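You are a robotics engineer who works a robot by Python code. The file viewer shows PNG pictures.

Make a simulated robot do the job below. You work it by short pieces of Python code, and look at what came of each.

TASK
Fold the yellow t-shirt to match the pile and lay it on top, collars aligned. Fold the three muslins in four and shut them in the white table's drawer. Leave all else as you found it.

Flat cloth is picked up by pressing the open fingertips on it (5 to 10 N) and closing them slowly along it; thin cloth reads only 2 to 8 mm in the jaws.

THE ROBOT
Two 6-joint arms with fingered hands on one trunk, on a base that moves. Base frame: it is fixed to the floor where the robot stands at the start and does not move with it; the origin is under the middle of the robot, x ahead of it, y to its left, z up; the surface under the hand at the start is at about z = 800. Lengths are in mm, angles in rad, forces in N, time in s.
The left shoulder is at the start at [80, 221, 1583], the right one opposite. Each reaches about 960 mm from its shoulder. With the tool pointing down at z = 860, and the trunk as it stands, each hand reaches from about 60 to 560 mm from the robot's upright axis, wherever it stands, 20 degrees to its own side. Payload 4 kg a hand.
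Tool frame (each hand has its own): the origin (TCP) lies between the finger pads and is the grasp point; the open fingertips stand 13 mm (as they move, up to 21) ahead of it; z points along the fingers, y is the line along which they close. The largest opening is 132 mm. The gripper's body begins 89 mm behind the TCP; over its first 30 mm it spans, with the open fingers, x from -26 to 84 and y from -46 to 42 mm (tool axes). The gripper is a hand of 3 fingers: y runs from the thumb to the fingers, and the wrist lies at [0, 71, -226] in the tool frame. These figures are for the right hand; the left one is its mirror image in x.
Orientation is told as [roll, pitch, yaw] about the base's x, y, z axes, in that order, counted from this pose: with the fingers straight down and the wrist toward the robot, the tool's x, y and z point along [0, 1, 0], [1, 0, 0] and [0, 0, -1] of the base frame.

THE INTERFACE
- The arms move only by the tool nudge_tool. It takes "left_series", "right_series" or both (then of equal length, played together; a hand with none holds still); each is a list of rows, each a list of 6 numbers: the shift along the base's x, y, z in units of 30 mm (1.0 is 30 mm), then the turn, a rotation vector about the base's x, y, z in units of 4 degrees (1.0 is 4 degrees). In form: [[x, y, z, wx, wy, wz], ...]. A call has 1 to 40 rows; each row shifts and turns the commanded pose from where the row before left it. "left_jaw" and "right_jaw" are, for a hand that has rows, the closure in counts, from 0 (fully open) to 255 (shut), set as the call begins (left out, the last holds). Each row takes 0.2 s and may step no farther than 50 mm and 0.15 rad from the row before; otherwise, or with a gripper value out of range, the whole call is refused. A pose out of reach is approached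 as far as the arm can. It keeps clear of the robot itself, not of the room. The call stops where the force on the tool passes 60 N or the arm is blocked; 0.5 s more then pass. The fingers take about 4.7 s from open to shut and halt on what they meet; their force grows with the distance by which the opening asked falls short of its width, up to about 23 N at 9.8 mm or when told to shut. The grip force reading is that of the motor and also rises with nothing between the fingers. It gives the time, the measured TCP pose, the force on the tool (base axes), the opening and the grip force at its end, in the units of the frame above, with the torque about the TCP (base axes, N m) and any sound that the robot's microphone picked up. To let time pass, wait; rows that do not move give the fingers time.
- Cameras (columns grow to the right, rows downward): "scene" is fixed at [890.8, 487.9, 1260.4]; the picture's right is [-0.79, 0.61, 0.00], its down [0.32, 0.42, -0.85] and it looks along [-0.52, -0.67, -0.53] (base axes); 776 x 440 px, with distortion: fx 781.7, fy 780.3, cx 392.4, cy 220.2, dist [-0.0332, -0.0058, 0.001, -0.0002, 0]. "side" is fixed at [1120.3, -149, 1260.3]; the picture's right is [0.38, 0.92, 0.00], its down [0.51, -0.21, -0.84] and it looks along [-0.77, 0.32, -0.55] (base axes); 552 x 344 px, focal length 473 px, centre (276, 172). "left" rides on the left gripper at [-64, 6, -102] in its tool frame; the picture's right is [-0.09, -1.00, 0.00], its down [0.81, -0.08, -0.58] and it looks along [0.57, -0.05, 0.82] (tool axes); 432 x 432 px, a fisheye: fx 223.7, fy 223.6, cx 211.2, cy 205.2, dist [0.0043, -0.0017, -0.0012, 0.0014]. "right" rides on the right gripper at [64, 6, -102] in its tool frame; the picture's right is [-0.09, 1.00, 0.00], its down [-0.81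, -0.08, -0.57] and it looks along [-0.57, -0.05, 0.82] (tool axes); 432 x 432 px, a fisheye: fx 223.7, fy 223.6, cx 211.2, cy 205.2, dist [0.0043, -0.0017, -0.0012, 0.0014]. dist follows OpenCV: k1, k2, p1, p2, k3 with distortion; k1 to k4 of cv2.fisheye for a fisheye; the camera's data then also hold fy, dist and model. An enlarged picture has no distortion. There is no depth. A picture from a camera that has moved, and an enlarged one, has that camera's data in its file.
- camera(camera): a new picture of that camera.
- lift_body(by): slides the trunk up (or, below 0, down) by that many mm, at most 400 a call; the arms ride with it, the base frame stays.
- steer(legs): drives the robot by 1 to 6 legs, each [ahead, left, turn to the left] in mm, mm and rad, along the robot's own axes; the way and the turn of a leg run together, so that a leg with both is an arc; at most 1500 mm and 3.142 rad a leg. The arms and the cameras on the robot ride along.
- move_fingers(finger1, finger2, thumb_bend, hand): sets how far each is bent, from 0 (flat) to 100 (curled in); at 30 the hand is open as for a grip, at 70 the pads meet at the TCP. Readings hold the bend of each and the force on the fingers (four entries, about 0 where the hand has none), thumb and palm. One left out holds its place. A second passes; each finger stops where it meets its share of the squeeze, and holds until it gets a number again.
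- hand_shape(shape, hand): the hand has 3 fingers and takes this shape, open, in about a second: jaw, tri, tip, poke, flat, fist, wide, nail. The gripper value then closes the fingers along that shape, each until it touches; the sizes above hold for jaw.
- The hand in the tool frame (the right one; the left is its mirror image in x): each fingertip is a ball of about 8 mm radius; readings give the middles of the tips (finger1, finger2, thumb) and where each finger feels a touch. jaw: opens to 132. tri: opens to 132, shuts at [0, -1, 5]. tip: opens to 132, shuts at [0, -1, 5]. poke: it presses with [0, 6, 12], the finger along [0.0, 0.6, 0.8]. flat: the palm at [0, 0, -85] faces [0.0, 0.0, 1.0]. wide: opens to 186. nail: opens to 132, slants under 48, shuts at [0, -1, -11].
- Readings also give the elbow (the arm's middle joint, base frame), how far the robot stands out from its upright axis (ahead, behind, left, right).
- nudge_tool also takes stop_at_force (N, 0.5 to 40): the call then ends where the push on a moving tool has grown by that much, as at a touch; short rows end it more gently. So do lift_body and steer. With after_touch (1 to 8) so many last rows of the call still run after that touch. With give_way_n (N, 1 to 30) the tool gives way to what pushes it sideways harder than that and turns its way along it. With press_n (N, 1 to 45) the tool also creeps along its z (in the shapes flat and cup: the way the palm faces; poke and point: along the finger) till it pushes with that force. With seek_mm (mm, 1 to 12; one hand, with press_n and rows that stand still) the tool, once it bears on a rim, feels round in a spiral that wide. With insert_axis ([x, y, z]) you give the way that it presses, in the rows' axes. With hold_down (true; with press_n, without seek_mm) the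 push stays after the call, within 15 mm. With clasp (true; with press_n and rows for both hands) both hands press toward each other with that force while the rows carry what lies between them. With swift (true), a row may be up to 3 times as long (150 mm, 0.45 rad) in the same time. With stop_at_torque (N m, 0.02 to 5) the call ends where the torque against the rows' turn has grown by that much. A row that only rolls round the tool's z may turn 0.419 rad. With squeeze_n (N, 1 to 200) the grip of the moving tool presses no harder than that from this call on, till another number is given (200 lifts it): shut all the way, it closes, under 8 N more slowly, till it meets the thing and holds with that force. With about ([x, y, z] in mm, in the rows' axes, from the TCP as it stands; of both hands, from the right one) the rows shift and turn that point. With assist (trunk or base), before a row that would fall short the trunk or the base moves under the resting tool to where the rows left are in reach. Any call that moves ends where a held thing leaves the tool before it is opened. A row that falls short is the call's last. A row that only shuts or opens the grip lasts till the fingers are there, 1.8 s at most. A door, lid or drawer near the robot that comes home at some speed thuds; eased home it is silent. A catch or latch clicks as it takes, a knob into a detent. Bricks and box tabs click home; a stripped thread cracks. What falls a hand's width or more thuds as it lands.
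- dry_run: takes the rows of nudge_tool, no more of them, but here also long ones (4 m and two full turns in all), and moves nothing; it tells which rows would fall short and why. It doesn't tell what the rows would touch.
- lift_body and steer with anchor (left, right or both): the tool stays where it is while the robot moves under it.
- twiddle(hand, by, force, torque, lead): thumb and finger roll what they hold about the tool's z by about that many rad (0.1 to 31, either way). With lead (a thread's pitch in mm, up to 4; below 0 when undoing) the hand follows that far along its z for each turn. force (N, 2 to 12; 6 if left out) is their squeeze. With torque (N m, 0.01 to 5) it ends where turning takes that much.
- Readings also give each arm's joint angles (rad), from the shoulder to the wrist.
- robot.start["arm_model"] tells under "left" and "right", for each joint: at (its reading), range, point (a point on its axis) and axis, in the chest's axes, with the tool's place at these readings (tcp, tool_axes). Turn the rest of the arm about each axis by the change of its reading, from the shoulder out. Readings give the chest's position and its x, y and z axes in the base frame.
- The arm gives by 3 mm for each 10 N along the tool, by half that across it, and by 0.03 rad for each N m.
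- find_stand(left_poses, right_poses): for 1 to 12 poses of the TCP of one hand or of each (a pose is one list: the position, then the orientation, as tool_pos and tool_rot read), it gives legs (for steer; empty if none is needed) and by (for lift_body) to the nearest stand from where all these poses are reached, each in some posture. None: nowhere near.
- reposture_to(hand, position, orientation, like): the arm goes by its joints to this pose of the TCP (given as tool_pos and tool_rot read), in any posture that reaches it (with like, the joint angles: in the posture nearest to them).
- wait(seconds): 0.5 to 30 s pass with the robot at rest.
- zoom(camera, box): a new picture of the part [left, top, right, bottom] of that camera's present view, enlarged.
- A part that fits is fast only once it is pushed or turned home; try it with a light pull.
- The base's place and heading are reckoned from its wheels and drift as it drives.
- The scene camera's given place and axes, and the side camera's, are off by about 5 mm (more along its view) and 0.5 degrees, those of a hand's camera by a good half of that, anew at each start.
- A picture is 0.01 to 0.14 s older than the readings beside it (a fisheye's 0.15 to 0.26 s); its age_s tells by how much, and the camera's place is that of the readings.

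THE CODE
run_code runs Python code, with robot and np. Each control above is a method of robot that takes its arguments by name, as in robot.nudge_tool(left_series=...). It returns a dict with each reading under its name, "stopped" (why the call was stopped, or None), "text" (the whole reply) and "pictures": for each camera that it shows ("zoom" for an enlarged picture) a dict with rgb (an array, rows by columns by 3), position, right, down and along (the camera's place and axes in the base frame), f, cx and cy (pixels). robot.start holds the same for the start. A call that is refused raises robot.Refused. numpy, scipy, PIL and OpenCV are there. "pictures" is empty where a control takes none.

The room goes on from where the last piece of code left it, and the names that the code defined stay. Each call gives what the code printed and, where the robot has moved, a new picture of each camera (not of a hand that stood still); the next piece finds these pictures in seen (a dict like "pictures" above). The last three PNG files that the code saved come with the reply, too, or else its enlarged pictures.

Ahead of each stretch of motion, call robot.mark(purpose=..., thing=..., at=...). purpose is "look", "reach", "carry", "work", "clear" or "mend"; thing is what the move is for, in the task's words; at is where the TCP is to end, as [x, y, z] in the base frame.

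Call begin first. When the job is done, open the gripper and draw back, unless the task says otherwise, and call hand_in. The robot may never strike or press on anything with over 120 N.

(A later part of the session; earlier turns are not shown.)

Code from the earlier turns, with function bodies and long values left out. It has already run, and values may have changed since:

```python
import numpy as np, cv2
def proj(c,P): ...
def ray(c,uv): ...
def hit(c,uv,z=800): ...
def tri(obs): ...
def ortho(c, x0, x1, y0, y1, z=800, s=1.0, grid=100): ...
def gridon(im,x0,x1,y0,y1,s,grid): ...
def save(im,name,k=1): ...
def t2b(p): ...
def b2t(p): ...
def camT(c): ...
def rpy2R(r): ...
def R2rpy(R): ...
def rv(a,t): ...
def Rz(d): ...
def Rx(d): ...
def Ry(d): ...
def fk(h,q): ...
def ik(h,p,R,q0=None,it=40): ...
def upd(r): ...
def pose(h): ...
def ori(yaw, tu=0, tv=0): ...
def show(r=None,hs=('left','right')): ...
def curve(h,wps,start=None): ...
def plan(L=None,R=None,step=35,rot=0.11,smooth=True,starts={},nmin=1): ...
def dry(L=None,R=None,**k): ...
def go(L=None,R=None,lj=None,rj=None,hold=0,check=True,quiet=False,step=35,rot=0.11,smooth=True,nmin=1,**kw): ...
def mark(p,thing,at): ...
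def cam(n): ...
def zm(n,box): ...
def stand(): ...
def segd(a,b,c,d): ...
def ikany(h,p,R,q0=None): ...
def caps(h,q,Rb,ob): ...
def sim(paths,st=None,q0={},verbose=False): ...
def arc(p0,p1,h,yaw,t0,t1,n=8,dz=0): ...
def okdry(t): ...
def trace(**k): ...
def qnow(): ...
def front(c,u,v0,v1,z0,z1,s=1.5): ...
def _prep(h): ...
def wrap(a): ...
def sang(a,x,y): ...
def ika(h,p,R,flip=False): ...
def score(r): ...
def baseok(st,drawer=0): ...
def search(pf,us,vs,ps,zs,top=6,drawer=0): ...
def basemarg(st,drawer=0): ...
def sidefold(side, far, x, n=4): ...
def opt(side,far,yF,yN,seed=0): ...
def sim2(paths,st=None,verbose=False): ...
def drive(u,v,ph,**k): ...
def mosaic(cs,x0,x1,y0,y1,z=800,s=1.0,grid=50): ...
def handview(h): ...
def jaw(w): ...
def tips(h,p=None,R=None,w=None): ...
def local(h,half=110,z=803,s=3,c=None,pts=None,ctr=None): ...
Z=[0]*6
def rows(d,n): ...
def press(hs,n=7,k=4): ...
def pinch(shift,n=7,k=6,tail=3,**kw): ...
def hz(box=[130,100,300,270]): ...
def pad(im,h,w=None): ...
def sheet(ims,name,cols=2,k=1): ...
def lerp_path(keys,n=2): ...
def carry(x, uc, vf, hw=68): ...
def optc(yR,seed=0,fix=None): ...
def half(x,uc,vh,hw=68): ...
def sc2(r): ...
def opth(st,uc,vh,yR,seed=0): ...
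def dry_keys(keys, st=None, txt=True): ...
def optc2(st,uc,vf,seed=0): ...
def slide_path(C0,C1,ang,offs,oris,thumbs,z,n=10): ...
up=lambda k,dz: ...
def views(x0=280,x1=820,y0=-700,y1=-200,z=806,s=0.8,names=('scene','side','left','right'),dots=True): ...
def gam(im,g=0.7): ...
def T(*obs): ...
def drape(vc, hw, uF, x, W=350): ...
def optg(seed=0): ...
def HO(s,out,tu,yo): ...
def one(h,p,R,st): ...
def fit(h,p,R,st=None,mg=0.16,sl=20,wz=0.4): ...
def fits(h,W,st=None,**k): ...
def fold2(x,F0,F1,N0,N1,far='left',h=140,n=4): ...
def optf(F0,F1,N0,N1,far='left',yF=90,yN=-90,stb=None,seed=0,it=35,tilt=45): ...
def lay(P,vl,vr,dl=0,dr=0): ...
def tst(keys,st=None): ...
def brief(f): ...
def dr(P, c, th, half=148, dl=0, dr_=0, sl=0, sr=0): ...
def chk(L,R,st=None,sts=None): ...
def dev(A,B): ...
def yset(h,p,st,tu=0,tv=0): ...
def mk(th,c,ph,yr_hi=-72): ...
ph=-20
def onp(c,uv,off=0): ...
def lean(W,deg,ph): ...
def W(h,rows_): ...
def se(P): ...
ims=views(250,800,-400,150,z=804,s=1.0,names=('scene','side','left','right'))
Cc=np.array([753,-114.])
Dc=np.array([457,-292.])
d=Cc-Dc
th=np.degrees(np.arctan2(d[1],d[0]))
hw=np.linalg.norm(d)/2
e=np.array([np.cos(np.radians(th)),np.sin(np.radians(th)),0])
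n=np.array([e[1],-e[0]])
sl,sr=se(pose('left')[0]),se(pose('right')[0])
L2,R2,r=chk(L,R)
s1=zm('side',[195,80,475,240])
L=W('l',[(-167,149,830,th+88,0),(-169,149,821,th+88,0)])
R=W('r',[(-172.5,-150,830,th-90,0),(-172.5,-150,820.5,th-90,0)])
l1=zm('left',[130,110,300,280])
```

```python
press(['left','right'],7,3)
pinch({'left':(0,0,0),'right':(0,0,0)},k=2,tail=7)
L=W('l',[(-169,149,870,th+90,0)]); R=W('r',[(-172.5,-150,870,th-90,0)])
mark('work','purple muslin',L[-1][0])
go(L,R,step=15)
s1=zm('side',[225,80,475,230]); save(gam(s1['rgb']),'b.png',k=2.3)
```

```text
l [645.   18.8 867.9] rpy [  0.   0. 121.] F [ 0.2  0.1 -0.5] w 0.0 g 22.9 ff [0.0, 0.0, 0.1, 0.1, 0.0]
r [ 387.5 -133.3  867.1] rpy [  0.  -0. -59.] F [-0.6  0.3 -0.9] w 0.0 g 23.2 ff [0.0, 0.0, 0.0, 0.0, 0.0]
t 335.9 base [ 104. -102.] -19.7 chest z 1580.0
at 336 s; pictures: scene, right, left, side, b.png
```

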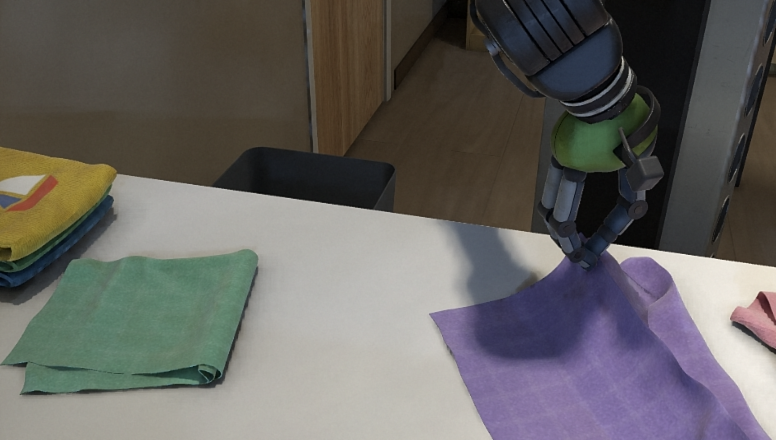

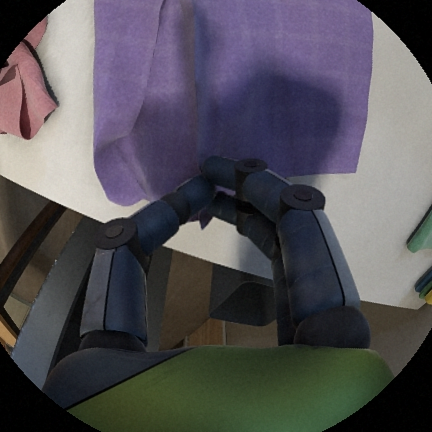

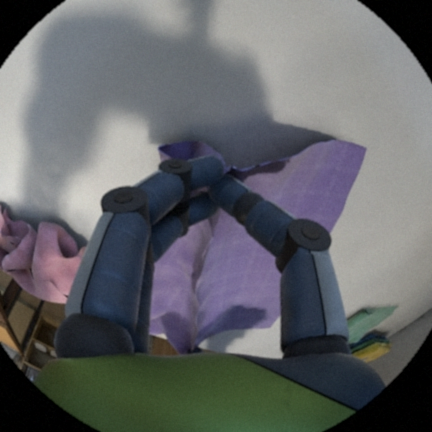

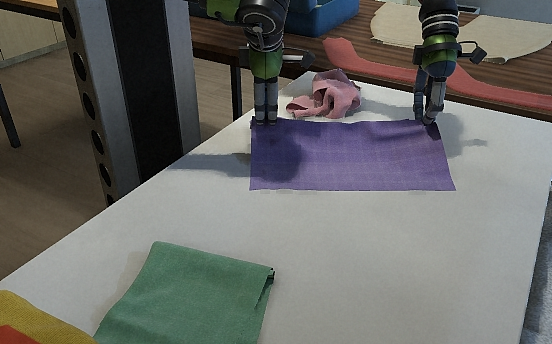

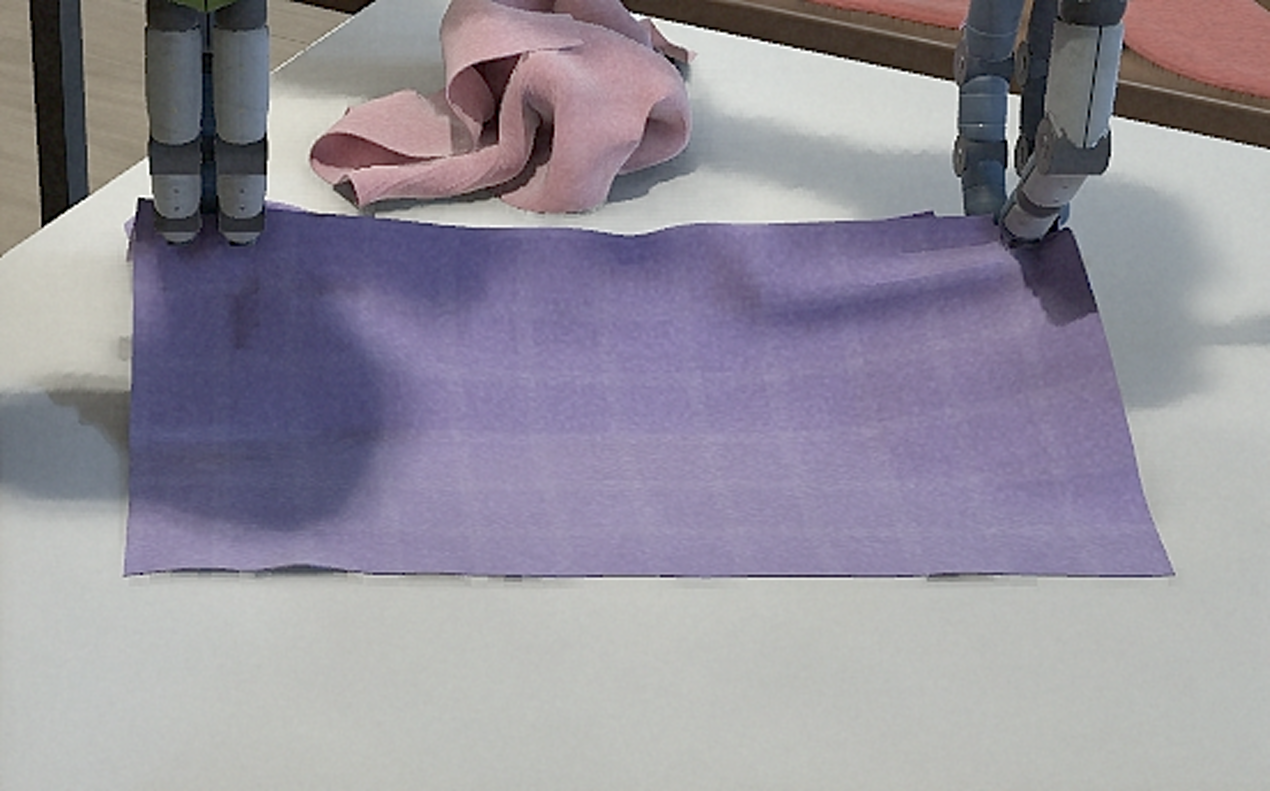

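```python
E0=-65
L=W('l',[(-175,149+E0*0.3,935,th+90,0),(-190,150+E0,1005,th+90,0)]); R=W('r',[(-175,-151+E0*0.3,935,th-93,0),(-190,-151+E0,1005,th-98,0)])
L=lean(L,5,ph); R=lean(R,10,ph)
L2,R2,r=chk(L,R); print(r,dev(L,L2),dev(R,R2))
mark('work','purple muslin',L2[-1][0])
go(L2,R2,step=22,hold=3)
s1=zm('side',[195,20,445,175]); save(gam(s1['rgb']),'b.png',k=2.3)
```

```text
{'slack': 117, 'marg': 0.47, 'gap': 142, 'body': 24, 'vmin': -442, 'zlow': 934} [0, 0] [0, 0]
l [ 579.3    3.4 1005. ] rpy [ -2.   3. 121.] F [ 0.1  0.2 -0.3] w 0.0 g 22.9 ff [0.0, 0.1, 0.0, 0.0, 0.1]
r [ 321.9 -150.9 1005.7] rpy [  6.  -6. -67.] F [-0.7  0.5 -0.2] w 0.0 g 22.7 ff [0.0, 0.0, 0.0, 0.0, 0.0]
t 338.8 base [ 104. -102.] -19.7 chest z 1580.0
at 339 s; pictures: scene, right, left, side, b.png
```

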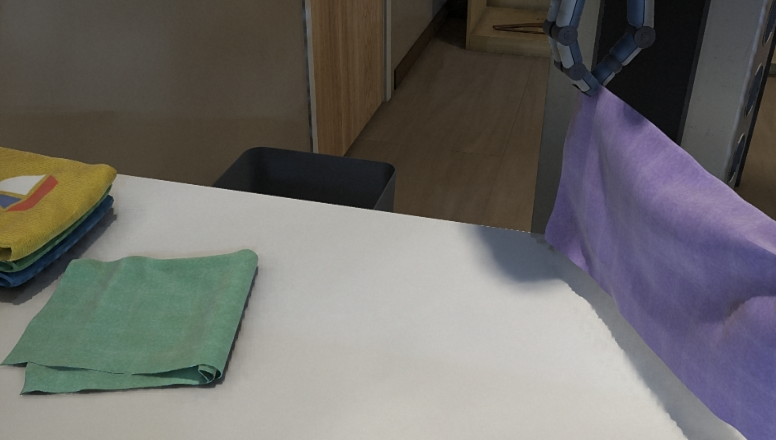

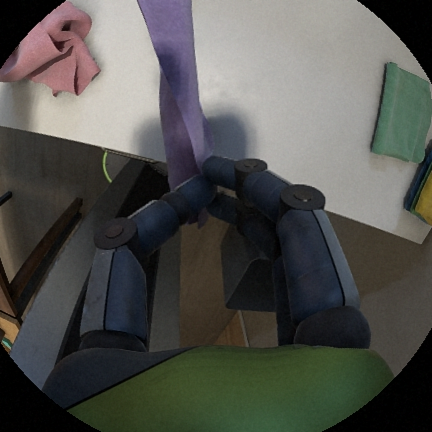

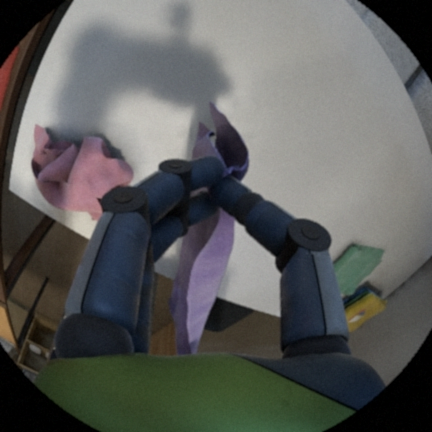

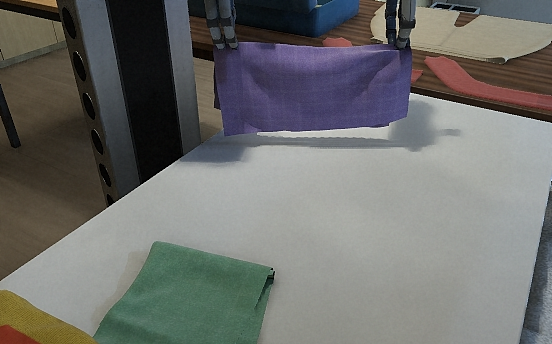

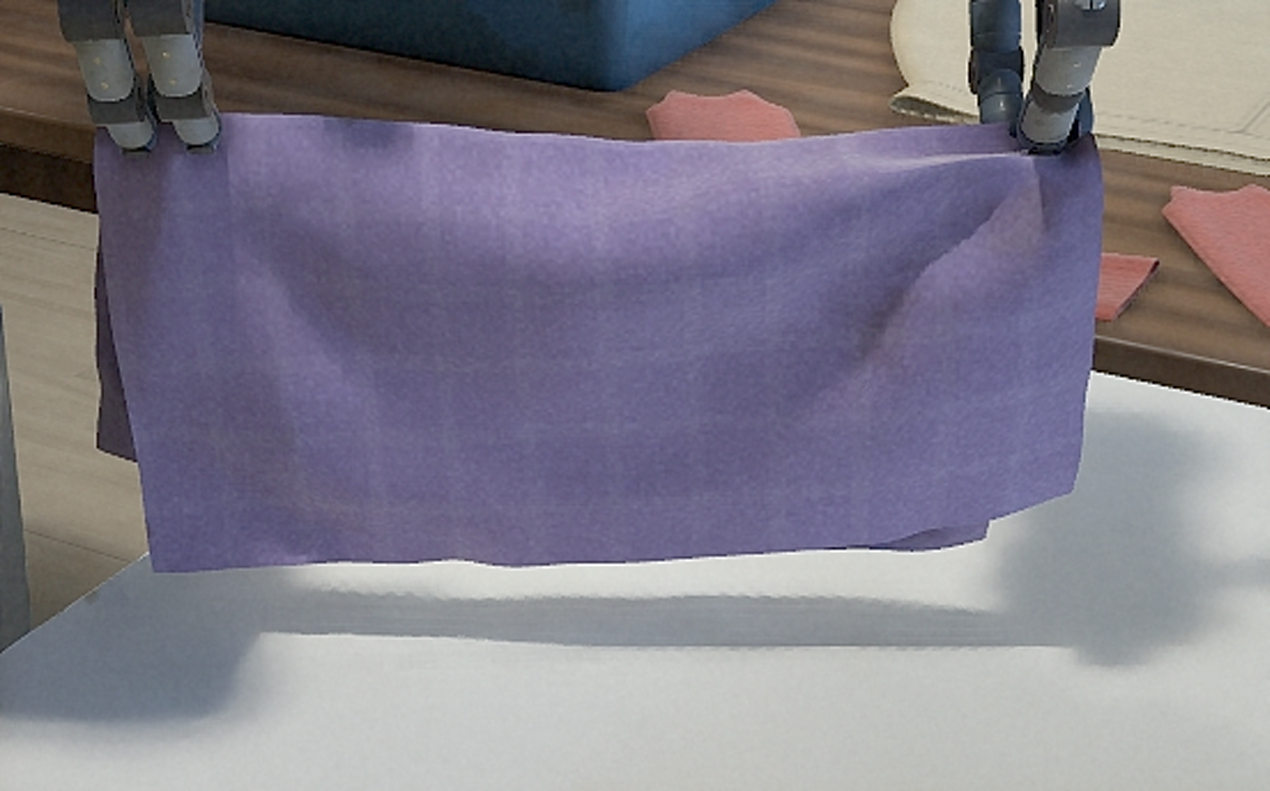

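```python
l1=zm('left',[150,80,290,220]); l2=zm('left',[130,200,290,360]); r1=zm('right',[90,0,270,180]); r2=zm('right',[130,130,250,250])
sheet([gam(l1['rgb']),gam(l2['rgb']),gam(r1['rgb']),gam(r2['rgb'])],'a.png',cols=2,k=1.6)
c1=zm('scene',[500,60,776,300]); save(gam(c1['rgb']),'b.png',k=1.5)
```

```text
at 344 s; pictures: a.png, b.png
```

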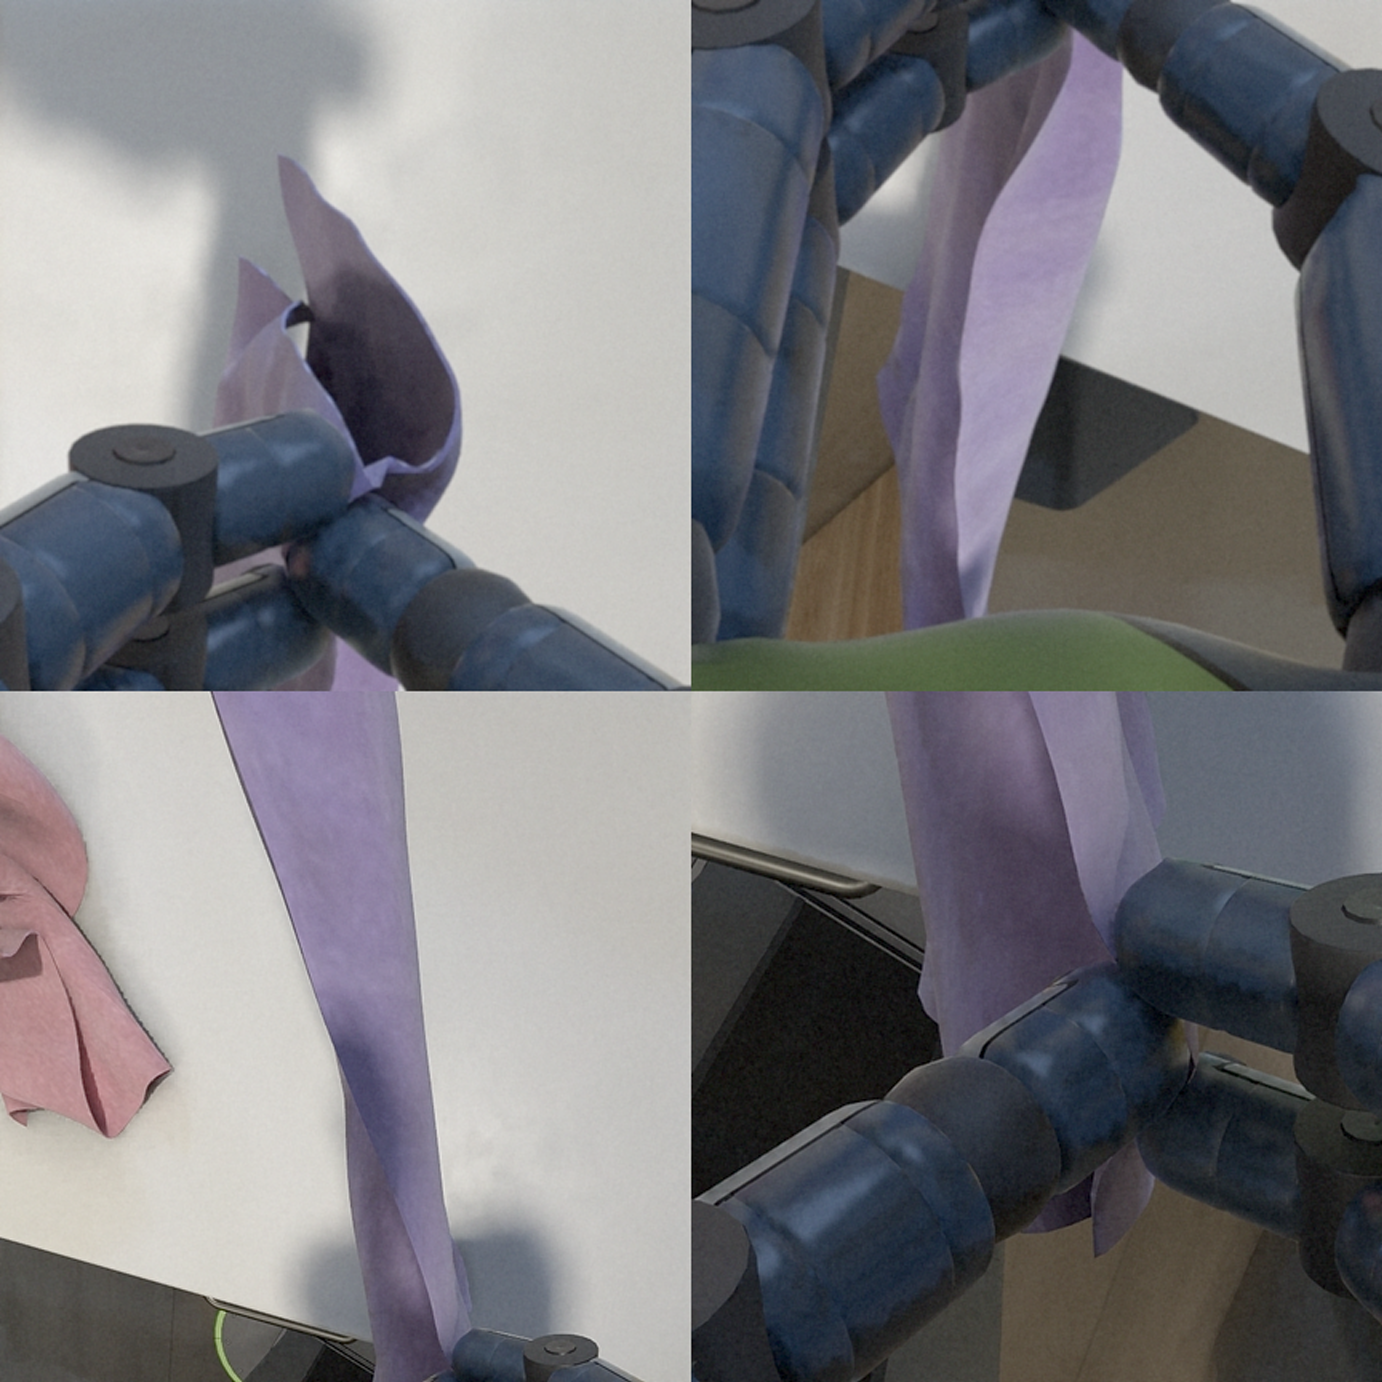

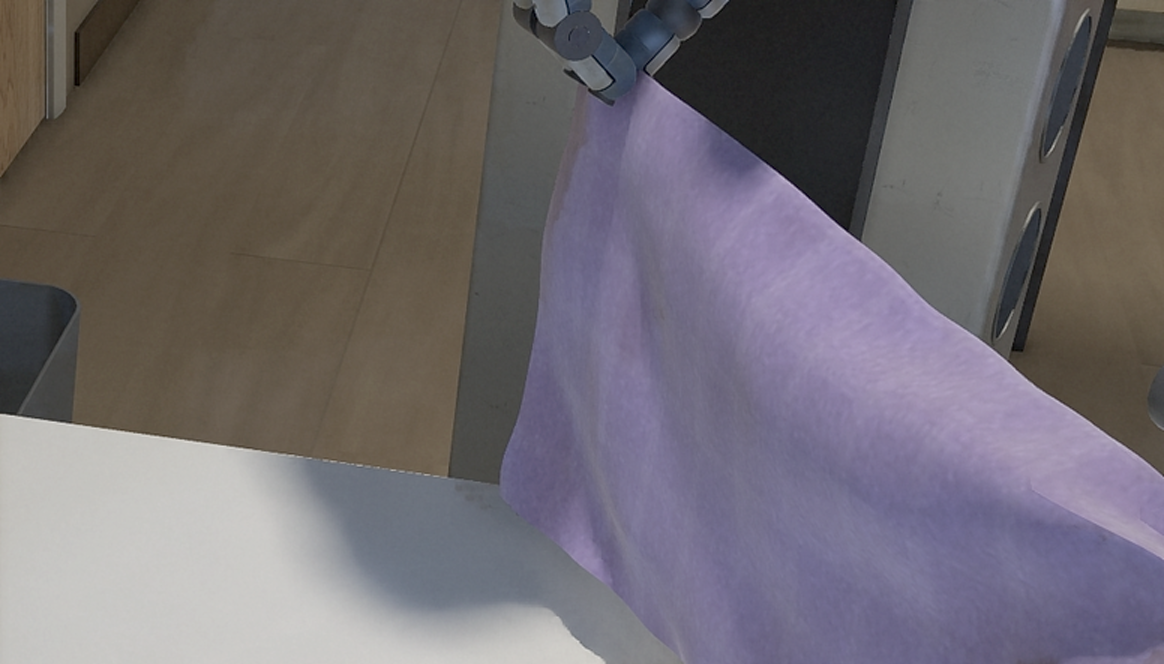

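```python
r2=zm('right',[150,150,230,235]); s2=zm('side',[205,75,275,145]); l3=zm('left',[160,250,230,330])
sheet([gam(gam(r2['rgb'])),gam(s2['rgb']),gam(l3['rgb'])],'a.png',cols=3,k=1.3)
pl,pr=pose('left')[0],pose('right')[0]; n3=np.array([n[0],n[1],0])
for off in (0,-20): print(off,[onp(s1,(x/2.3,y/2.3),off) for x,y in [(97,447),(153,572),(520,566),(987,540),(1074,490)]])
```

```text
0 [array([-26., 878.]), array([ -9., 826.]), array([130., 828.]), array([305., 839.]), array([335., 859.])]
-20 [array([-29., 869.]), array([-11., 815.]), array([131., 818.]), array([311., 828.]), array([341., 849.])]
at 346 s; pictures: a.png
```

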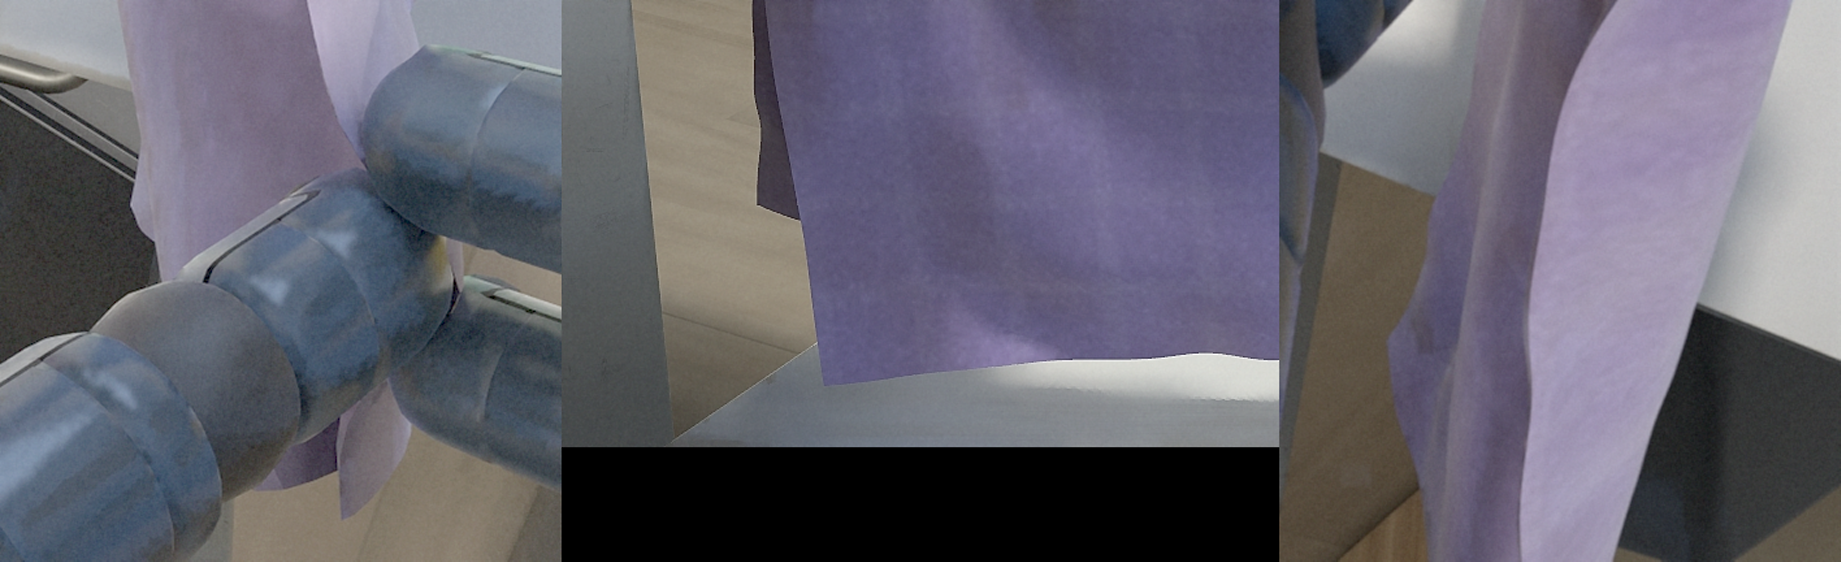

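```python
P=[(-188,980,0,8),(-150,958,4,8),(-85,915,12,5),(-25,868,22,0),(18,829,30,0)]
L=W('l',[(s,152+E0,z,th+90,t) for s,z,t,u in P]); R=W('r',[(s,-152+E0,z,th-90-u,t) for s,z,t,u in P])
L=lean(L,5,ph); R=lean(R,10,ph)
L2,R2,r=chk(L,R); print(r,dev(L,L2),dev(R,R2))
mark('work','purple muslin',L2[-1][0])
if r['marg']>0.05 and r['slack']>10:
    go(L2,R2,step=22,hold=1)
ims=views(250,800,-450,100,z=804,s=1.0,names=('scene','side'))
sheet([gam(i) for i in ims],'a.png',cols=2)
s1=zm('side',[175,100,455,260]); save(gam(s1['rgb']),'b.png',k=2.3)
```

```text
fit l [ 689. -174.  829.] [-11. -15.  -4.]
  fit r [ 406. -293.  868.] [-3. -3. -9.]
  fit r [ 428. -330.  829.] [-5. -5. -6.]
{'slack': 20, 'marg': 0.15, 'gap': 141, 'body': 25, 'vmin': -534, 'zlow': 887} [0, 0, 0, 0, 19] [0, 0, 0, 10, 10]
l [ 688.  -173.6  828.7] rpy [ -8. -13. 120.] F [-0.1  0.4  0.6] w 0.0 g 23.3 ff [0.0, 0.0, 0.0, 0.1, 0.0]
r [ 427.7 -330.6  828.4] rpy [  3.  23. -64.] F [-1.2  0.3 -1.4] w 0.0 g 23.0 ff [0.0, 0.0, 0.0, 0.0, 0.0]
t 348.9 base [ 104. -102.] -19.7 chest z 1580.0
at 350 s; pictures: scene, right, left, side, a.png, b.png
```

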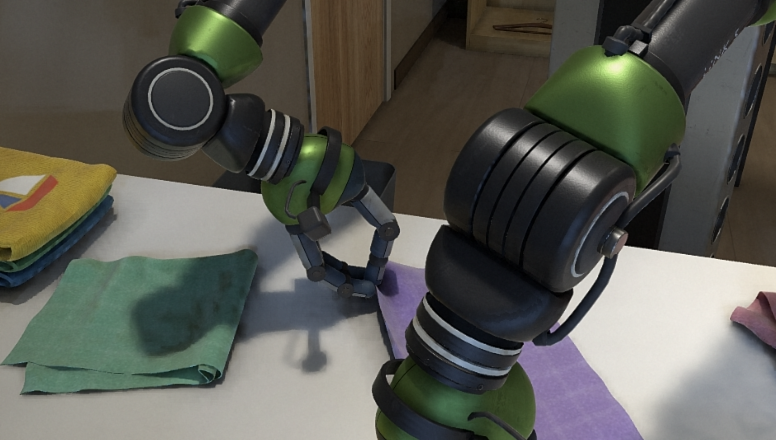

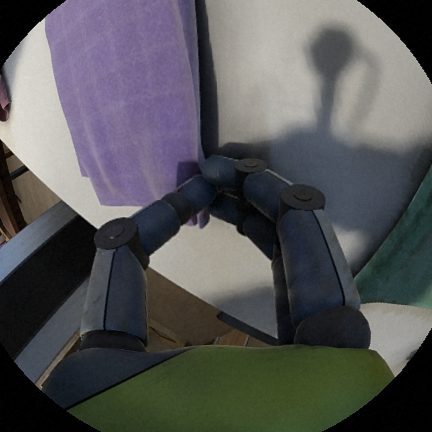

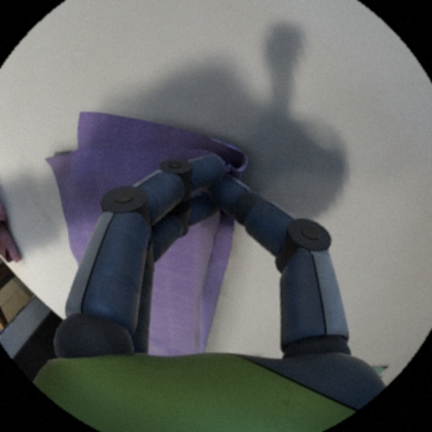

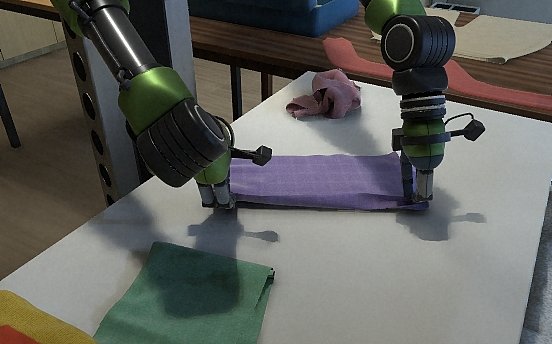

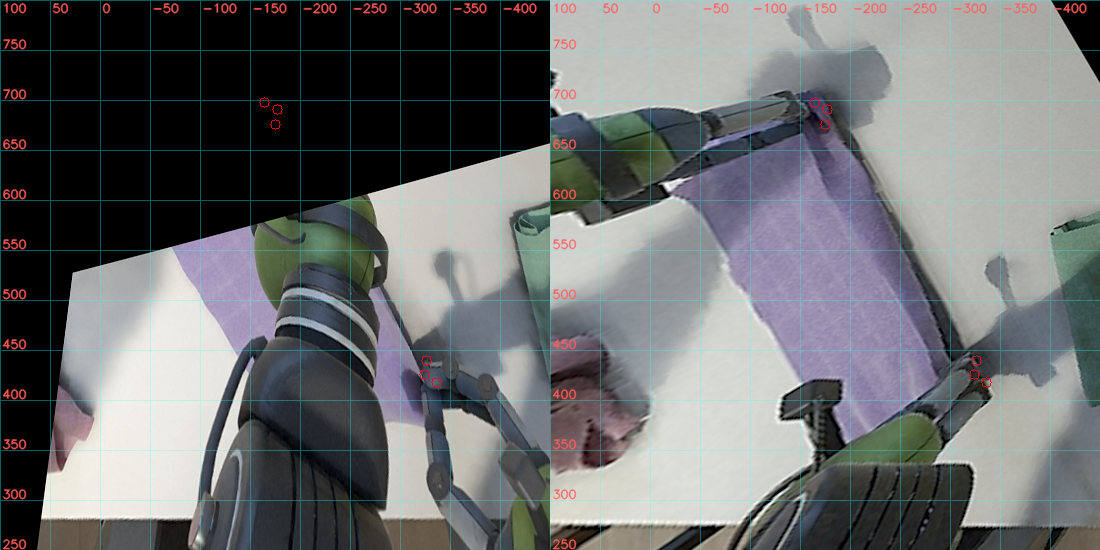

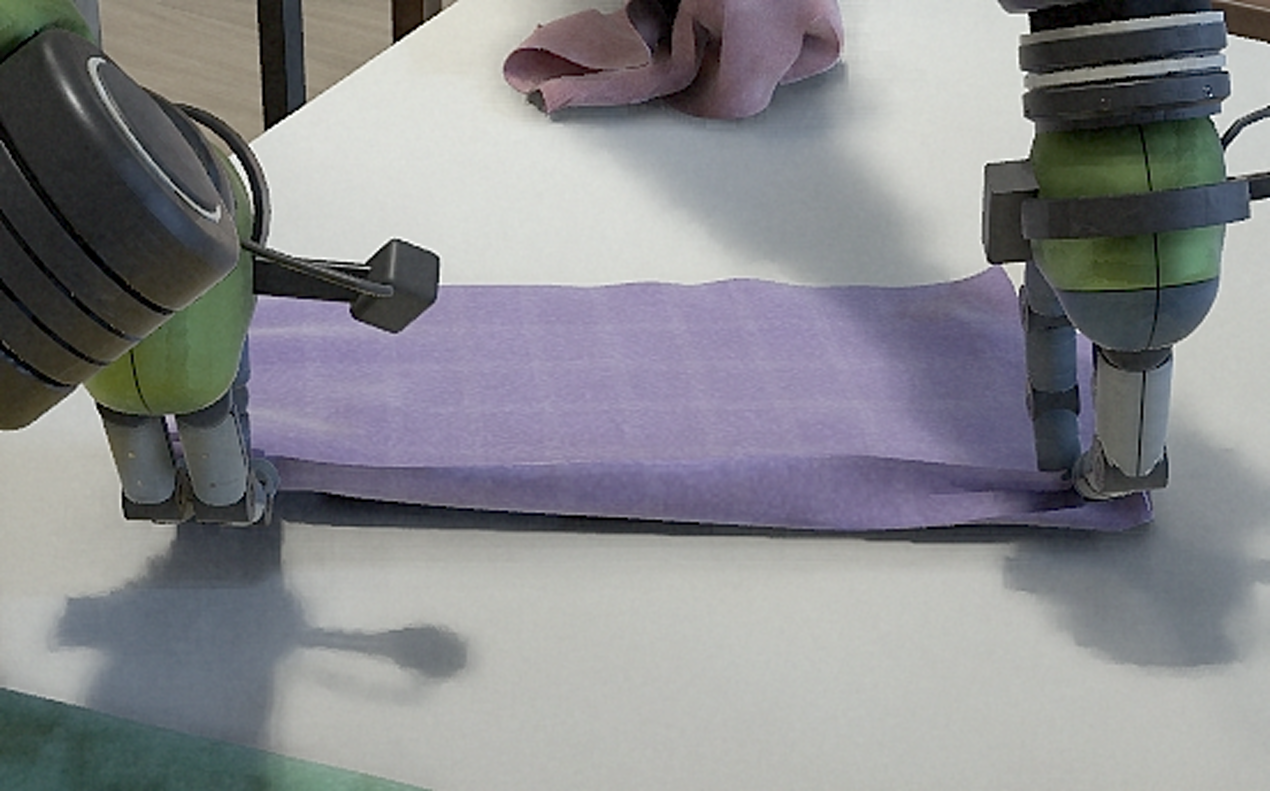

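```python
mark('clear','purple muslin',pose('left')[0]+[0,-20,100])
upd(robot.nudge_tool(left_series=[Z]*4,right_series=[Z]*4,left_jaw=jaw(24),right_jaw=jaw(24)))
L=W('l',[(30,152+E0-2,842,th+90,10),(35,152+E0-15,880,th+90,5),(10,152+E0-30,945,th+90,-5)]); R=W('r',[(32,-152+E0,838,th-95,22),(42,-152+E0,880,th-100,12),(25,-152+E0+10,945,th-110,0)])
L=lean(L,12,ph)
L2,R2,r=chk(L,R); print(r,dev(L,L2),dev(R,R2))
go(L2,R2,step=25)
ims=views(250,800,-450,100,z=806,s=1.0,names=('scene','side','left','right'),dots=False)
sheet([gam(i) for i in ims],'a.png',cols=2)
s1=zm('side',[175,100,455,260]); save(gam(s1['rgb']),'b.png',k=2.3)
```

```text
fit r [ 441. -351.  880.] [-2. -1. -4.]
{'slack': 19, 'marg': 0.15, 'gap': 130, 'body': 57, 'vmin': -536, 'zlow': 886} [0, 0, 0] [2, 5, 0]
l [ 659.1 -181.5  945.4] rpy [ -5.  10. 120.] F [ 0.9  0.4 -0.6] w 25.0 g 0.0 ff [0.0, 0.0, 0.0, 0.1, 0.1]
r [ 440.1 -330.9  945.3] rpy [  0.  -0. -79.] F [-1.   0.  -0.7] w 24.2 g 0.0 ff [0.0, 0.0, 0.0, 0.1, 0.1]
t 353.2 base [ 104. -102.] -19.7 chest z 1580.0
at 353 s; pictures: scene, right, left, side, a.png, b.png
```

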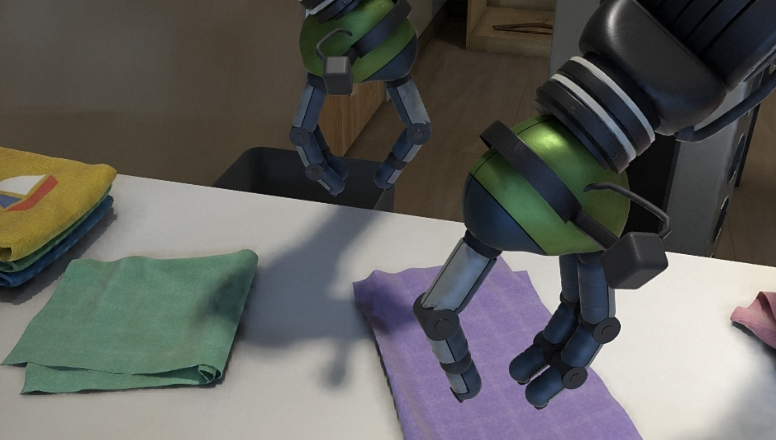

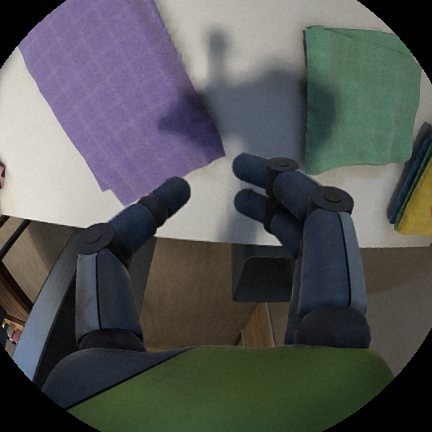

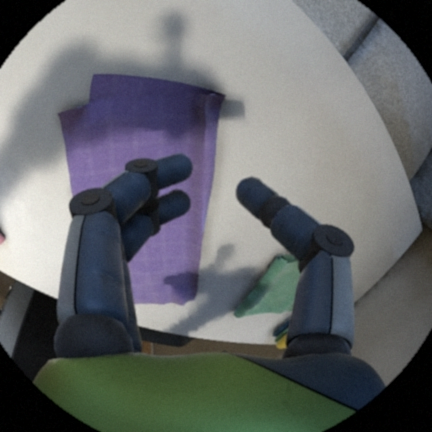

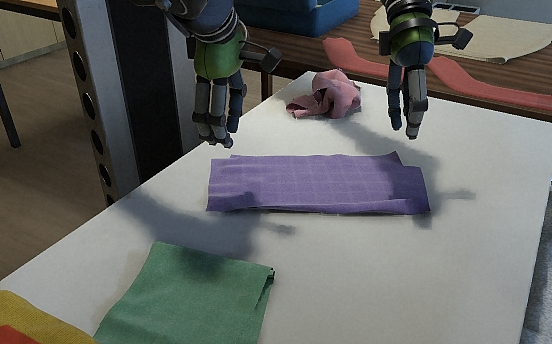

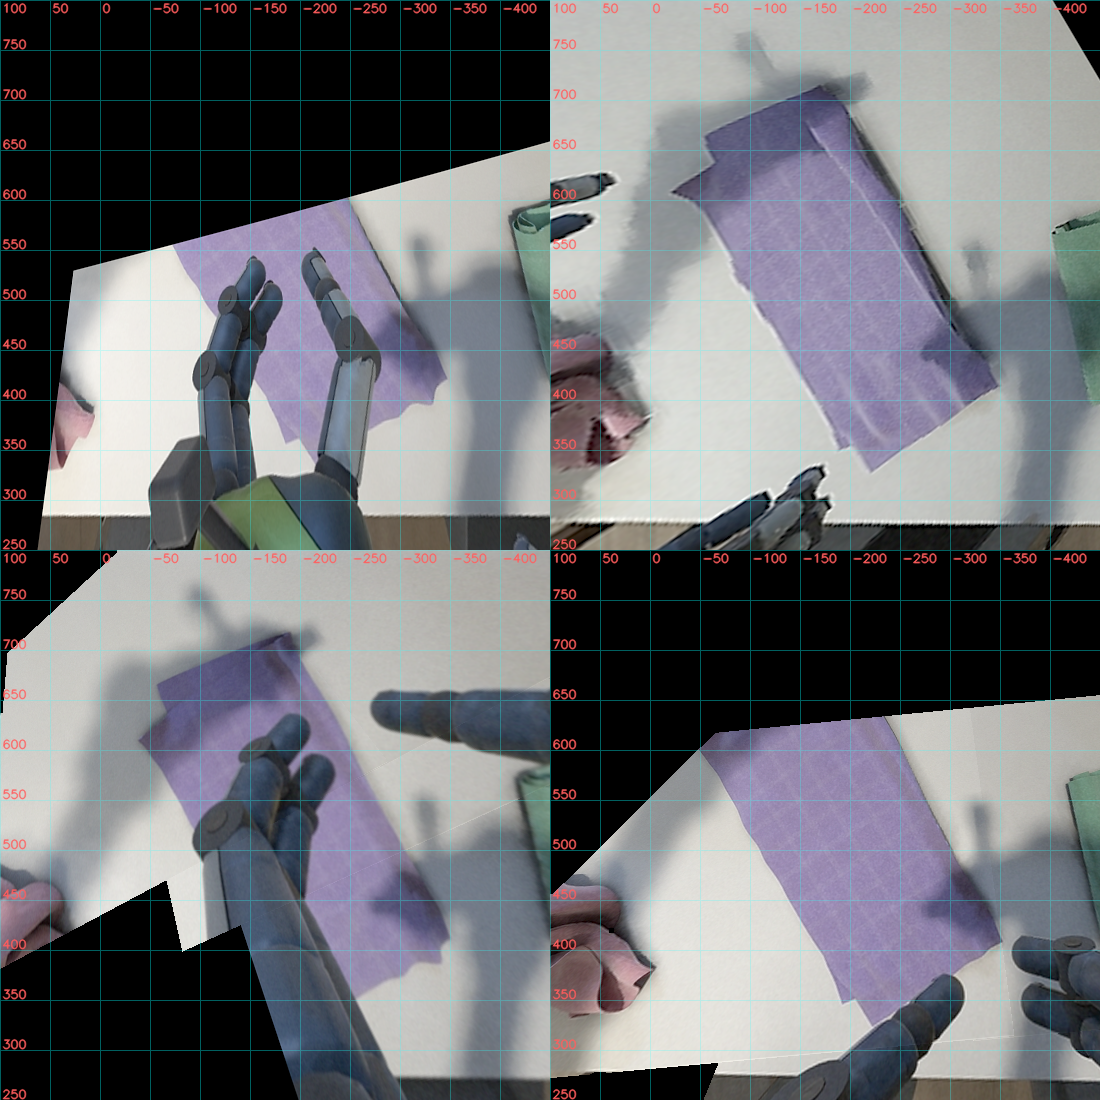

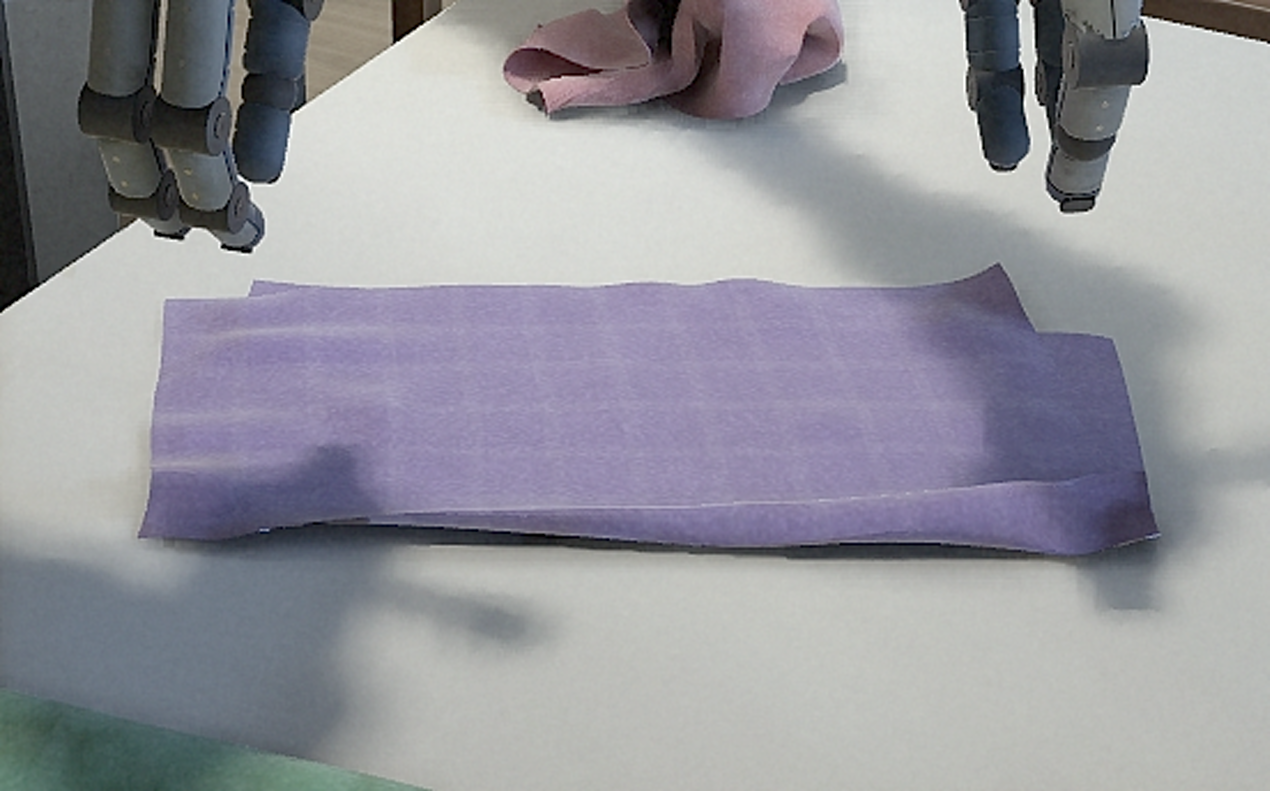

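```python
l1=zm('left',[40,60,170,190]); l2=zm('left',[130,55,250,175]); s1=zm('side',[350,135,445,225]); r1=zm('right',[70,110,190,230]); s2=zm('side',[195,140,290,225])
sheet([gam(l1['rgb']),gam(l2['rgb']),gam(r1['rgb'])],'a.png',cols=3,k=1.4)
sheet([gam(s1['rgb']),gam(s2['rgb'])],'b.png',cols=2,k=1.6)
cs=cam('side'); cc=cam('scene'); cl=cam('left'); cr=cam('right')
print('B');T((cl,(58,113)),(cs,(395,151))); print('C');T((cl,(92,74)),(cs,(420,167))); print('Ffar'); T((cl,(225,95)),(cs,(430,211)))
print('D');T((cr,(102,191)),(cs,(231,155)),(cc,(527,270))); print('A');T((cr,(124,205)),(cs,(211,159)));print('Fnear'); T((cr,(225,156)),(cs,(206,211)),(cc,(353,283)))
```

```text
B
[614. -42. 817.] [0.2, 0.2]
C
[666. -56. 807.] [0.2, 0.2]
Ffar
[ 717. -187.  817.] [0.3, 0.3]
D
[ 345. -186.  799.] [3.3, 2.6, 1.3]
A
[ 329. -222.  807.] [1.1, 1.1]
Fnear
[ 411. -349.  802.] [5.5, 3.5, 3.9]
at 353 s; pictures: a.png, b.png
```

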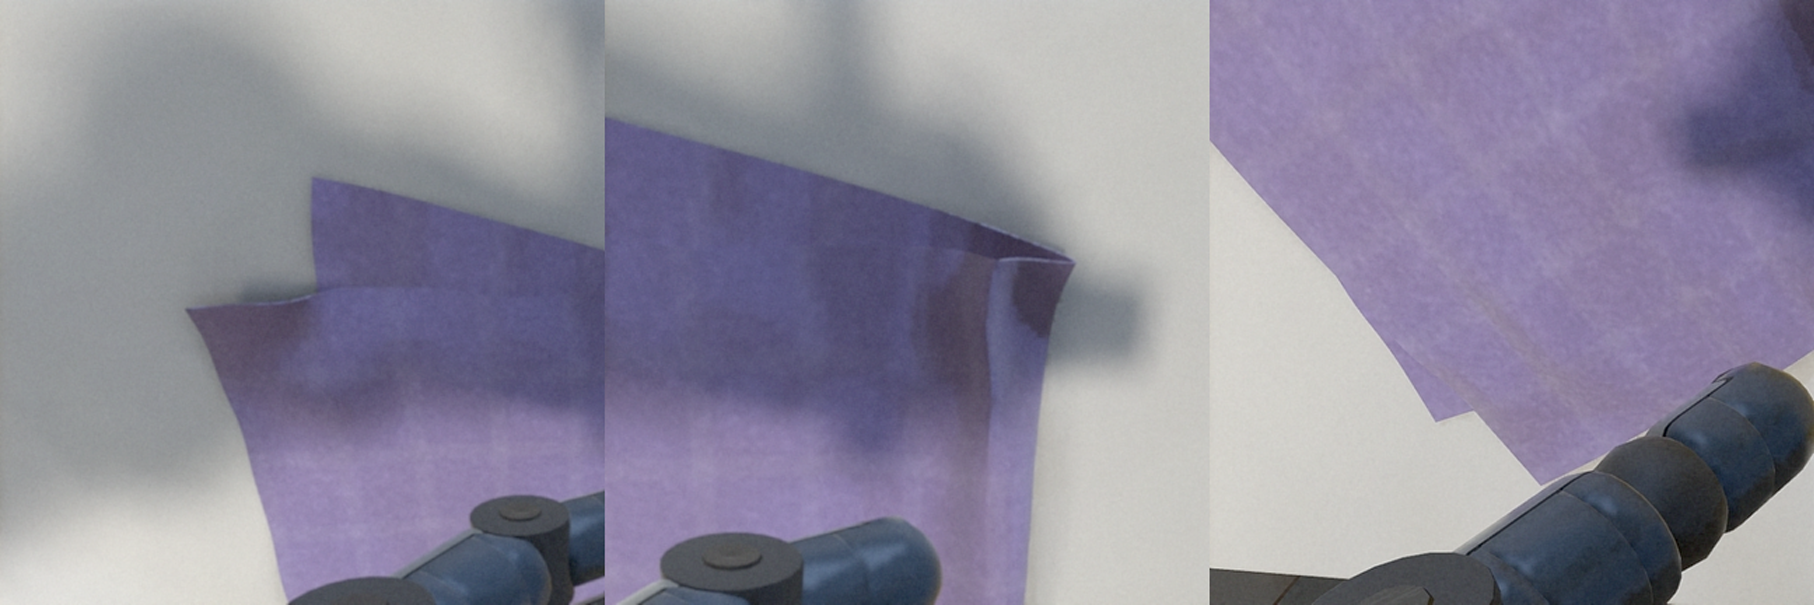

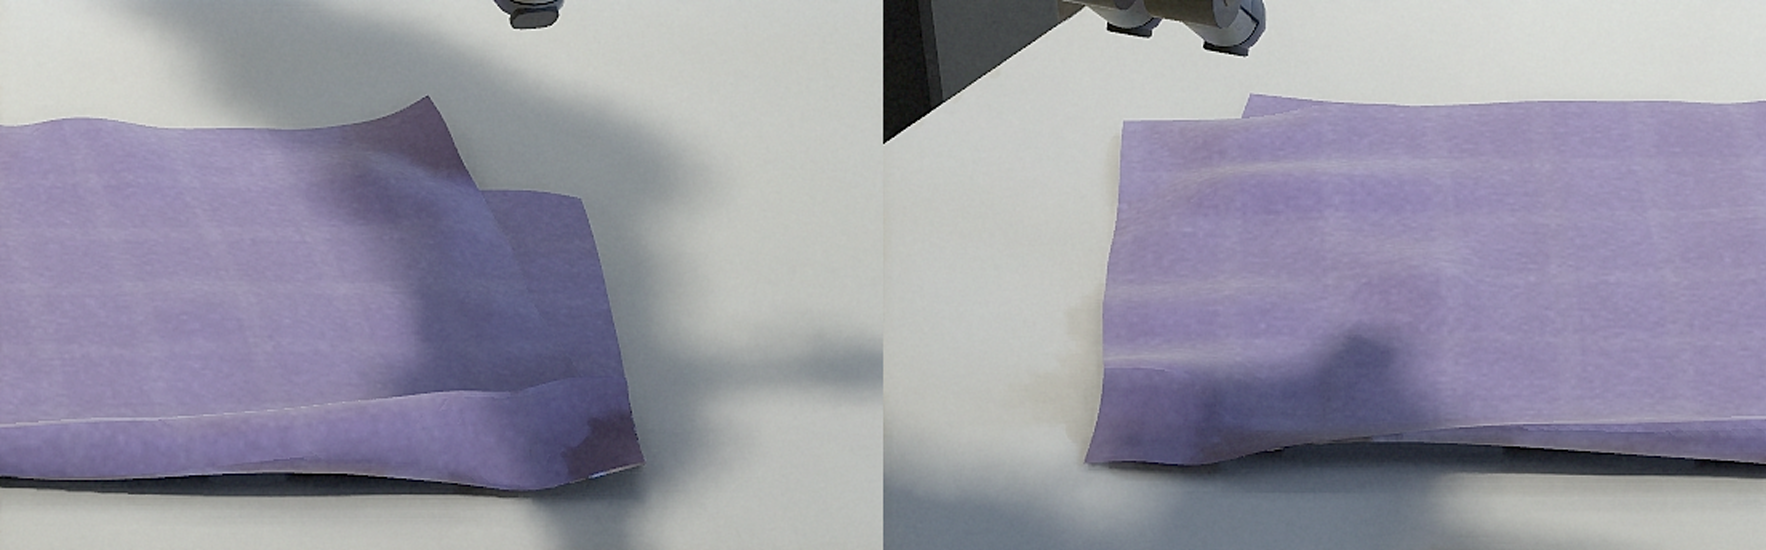

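```python
O2=np.array([563,-269.]); e2=np.array([0.887,0.461]); m2=np.array([-0.461,0.887])
def em(E,M,z): p=O2+e2*E+m2*M; return (p[0],p[1],z)
def toem(P): d=np.array(P[:2])-O2; return np.round([d@e2,d@m2])
L=[(em(120,90,915),ori(80,-5,0)),(em(122,160,865),ori(40)),(em(122,164,840),ori(33))]
L2=fits('left',L); plan(L2,None); print(sim2(trace()),dev(L,L2))
mark('mend','purple muslin',L2[-1][0])
go(L2,None,lj=jaw(25))
cl=cam('left')
sheet([gam(local('left',half=80,z=806,s=5)),gam(zm('side',[350,125,445,200])['rgb'])],'a.png',cols=2)
```

```text
{'slack': 59, 'marg': 0.27, 'gap': 999, 'body': 61, 'vmin': -216, 'zlow': 907} [0, 0, 0]
l [595.3 -67.4 839.5] rpy [ 0.  0. 33.] F [0.8 0.7 0.2] w 25.0 g 0.0 ff [0.0, 0.0, 0.0, 0.0, 0.0]
r [ 440.6 -330.9  945. ] rpy [  0.  -0. -79.] F [-0.5  0.3 -0.3] w 24.2 g 0.1 ff [0.0, 0.0, 0.1, 0.1, 0.0]
t 356.6 base [ 104. -102.] -19.7 chest z 1580.0
at 357 s; pictures: scene, left, side, a.png
```

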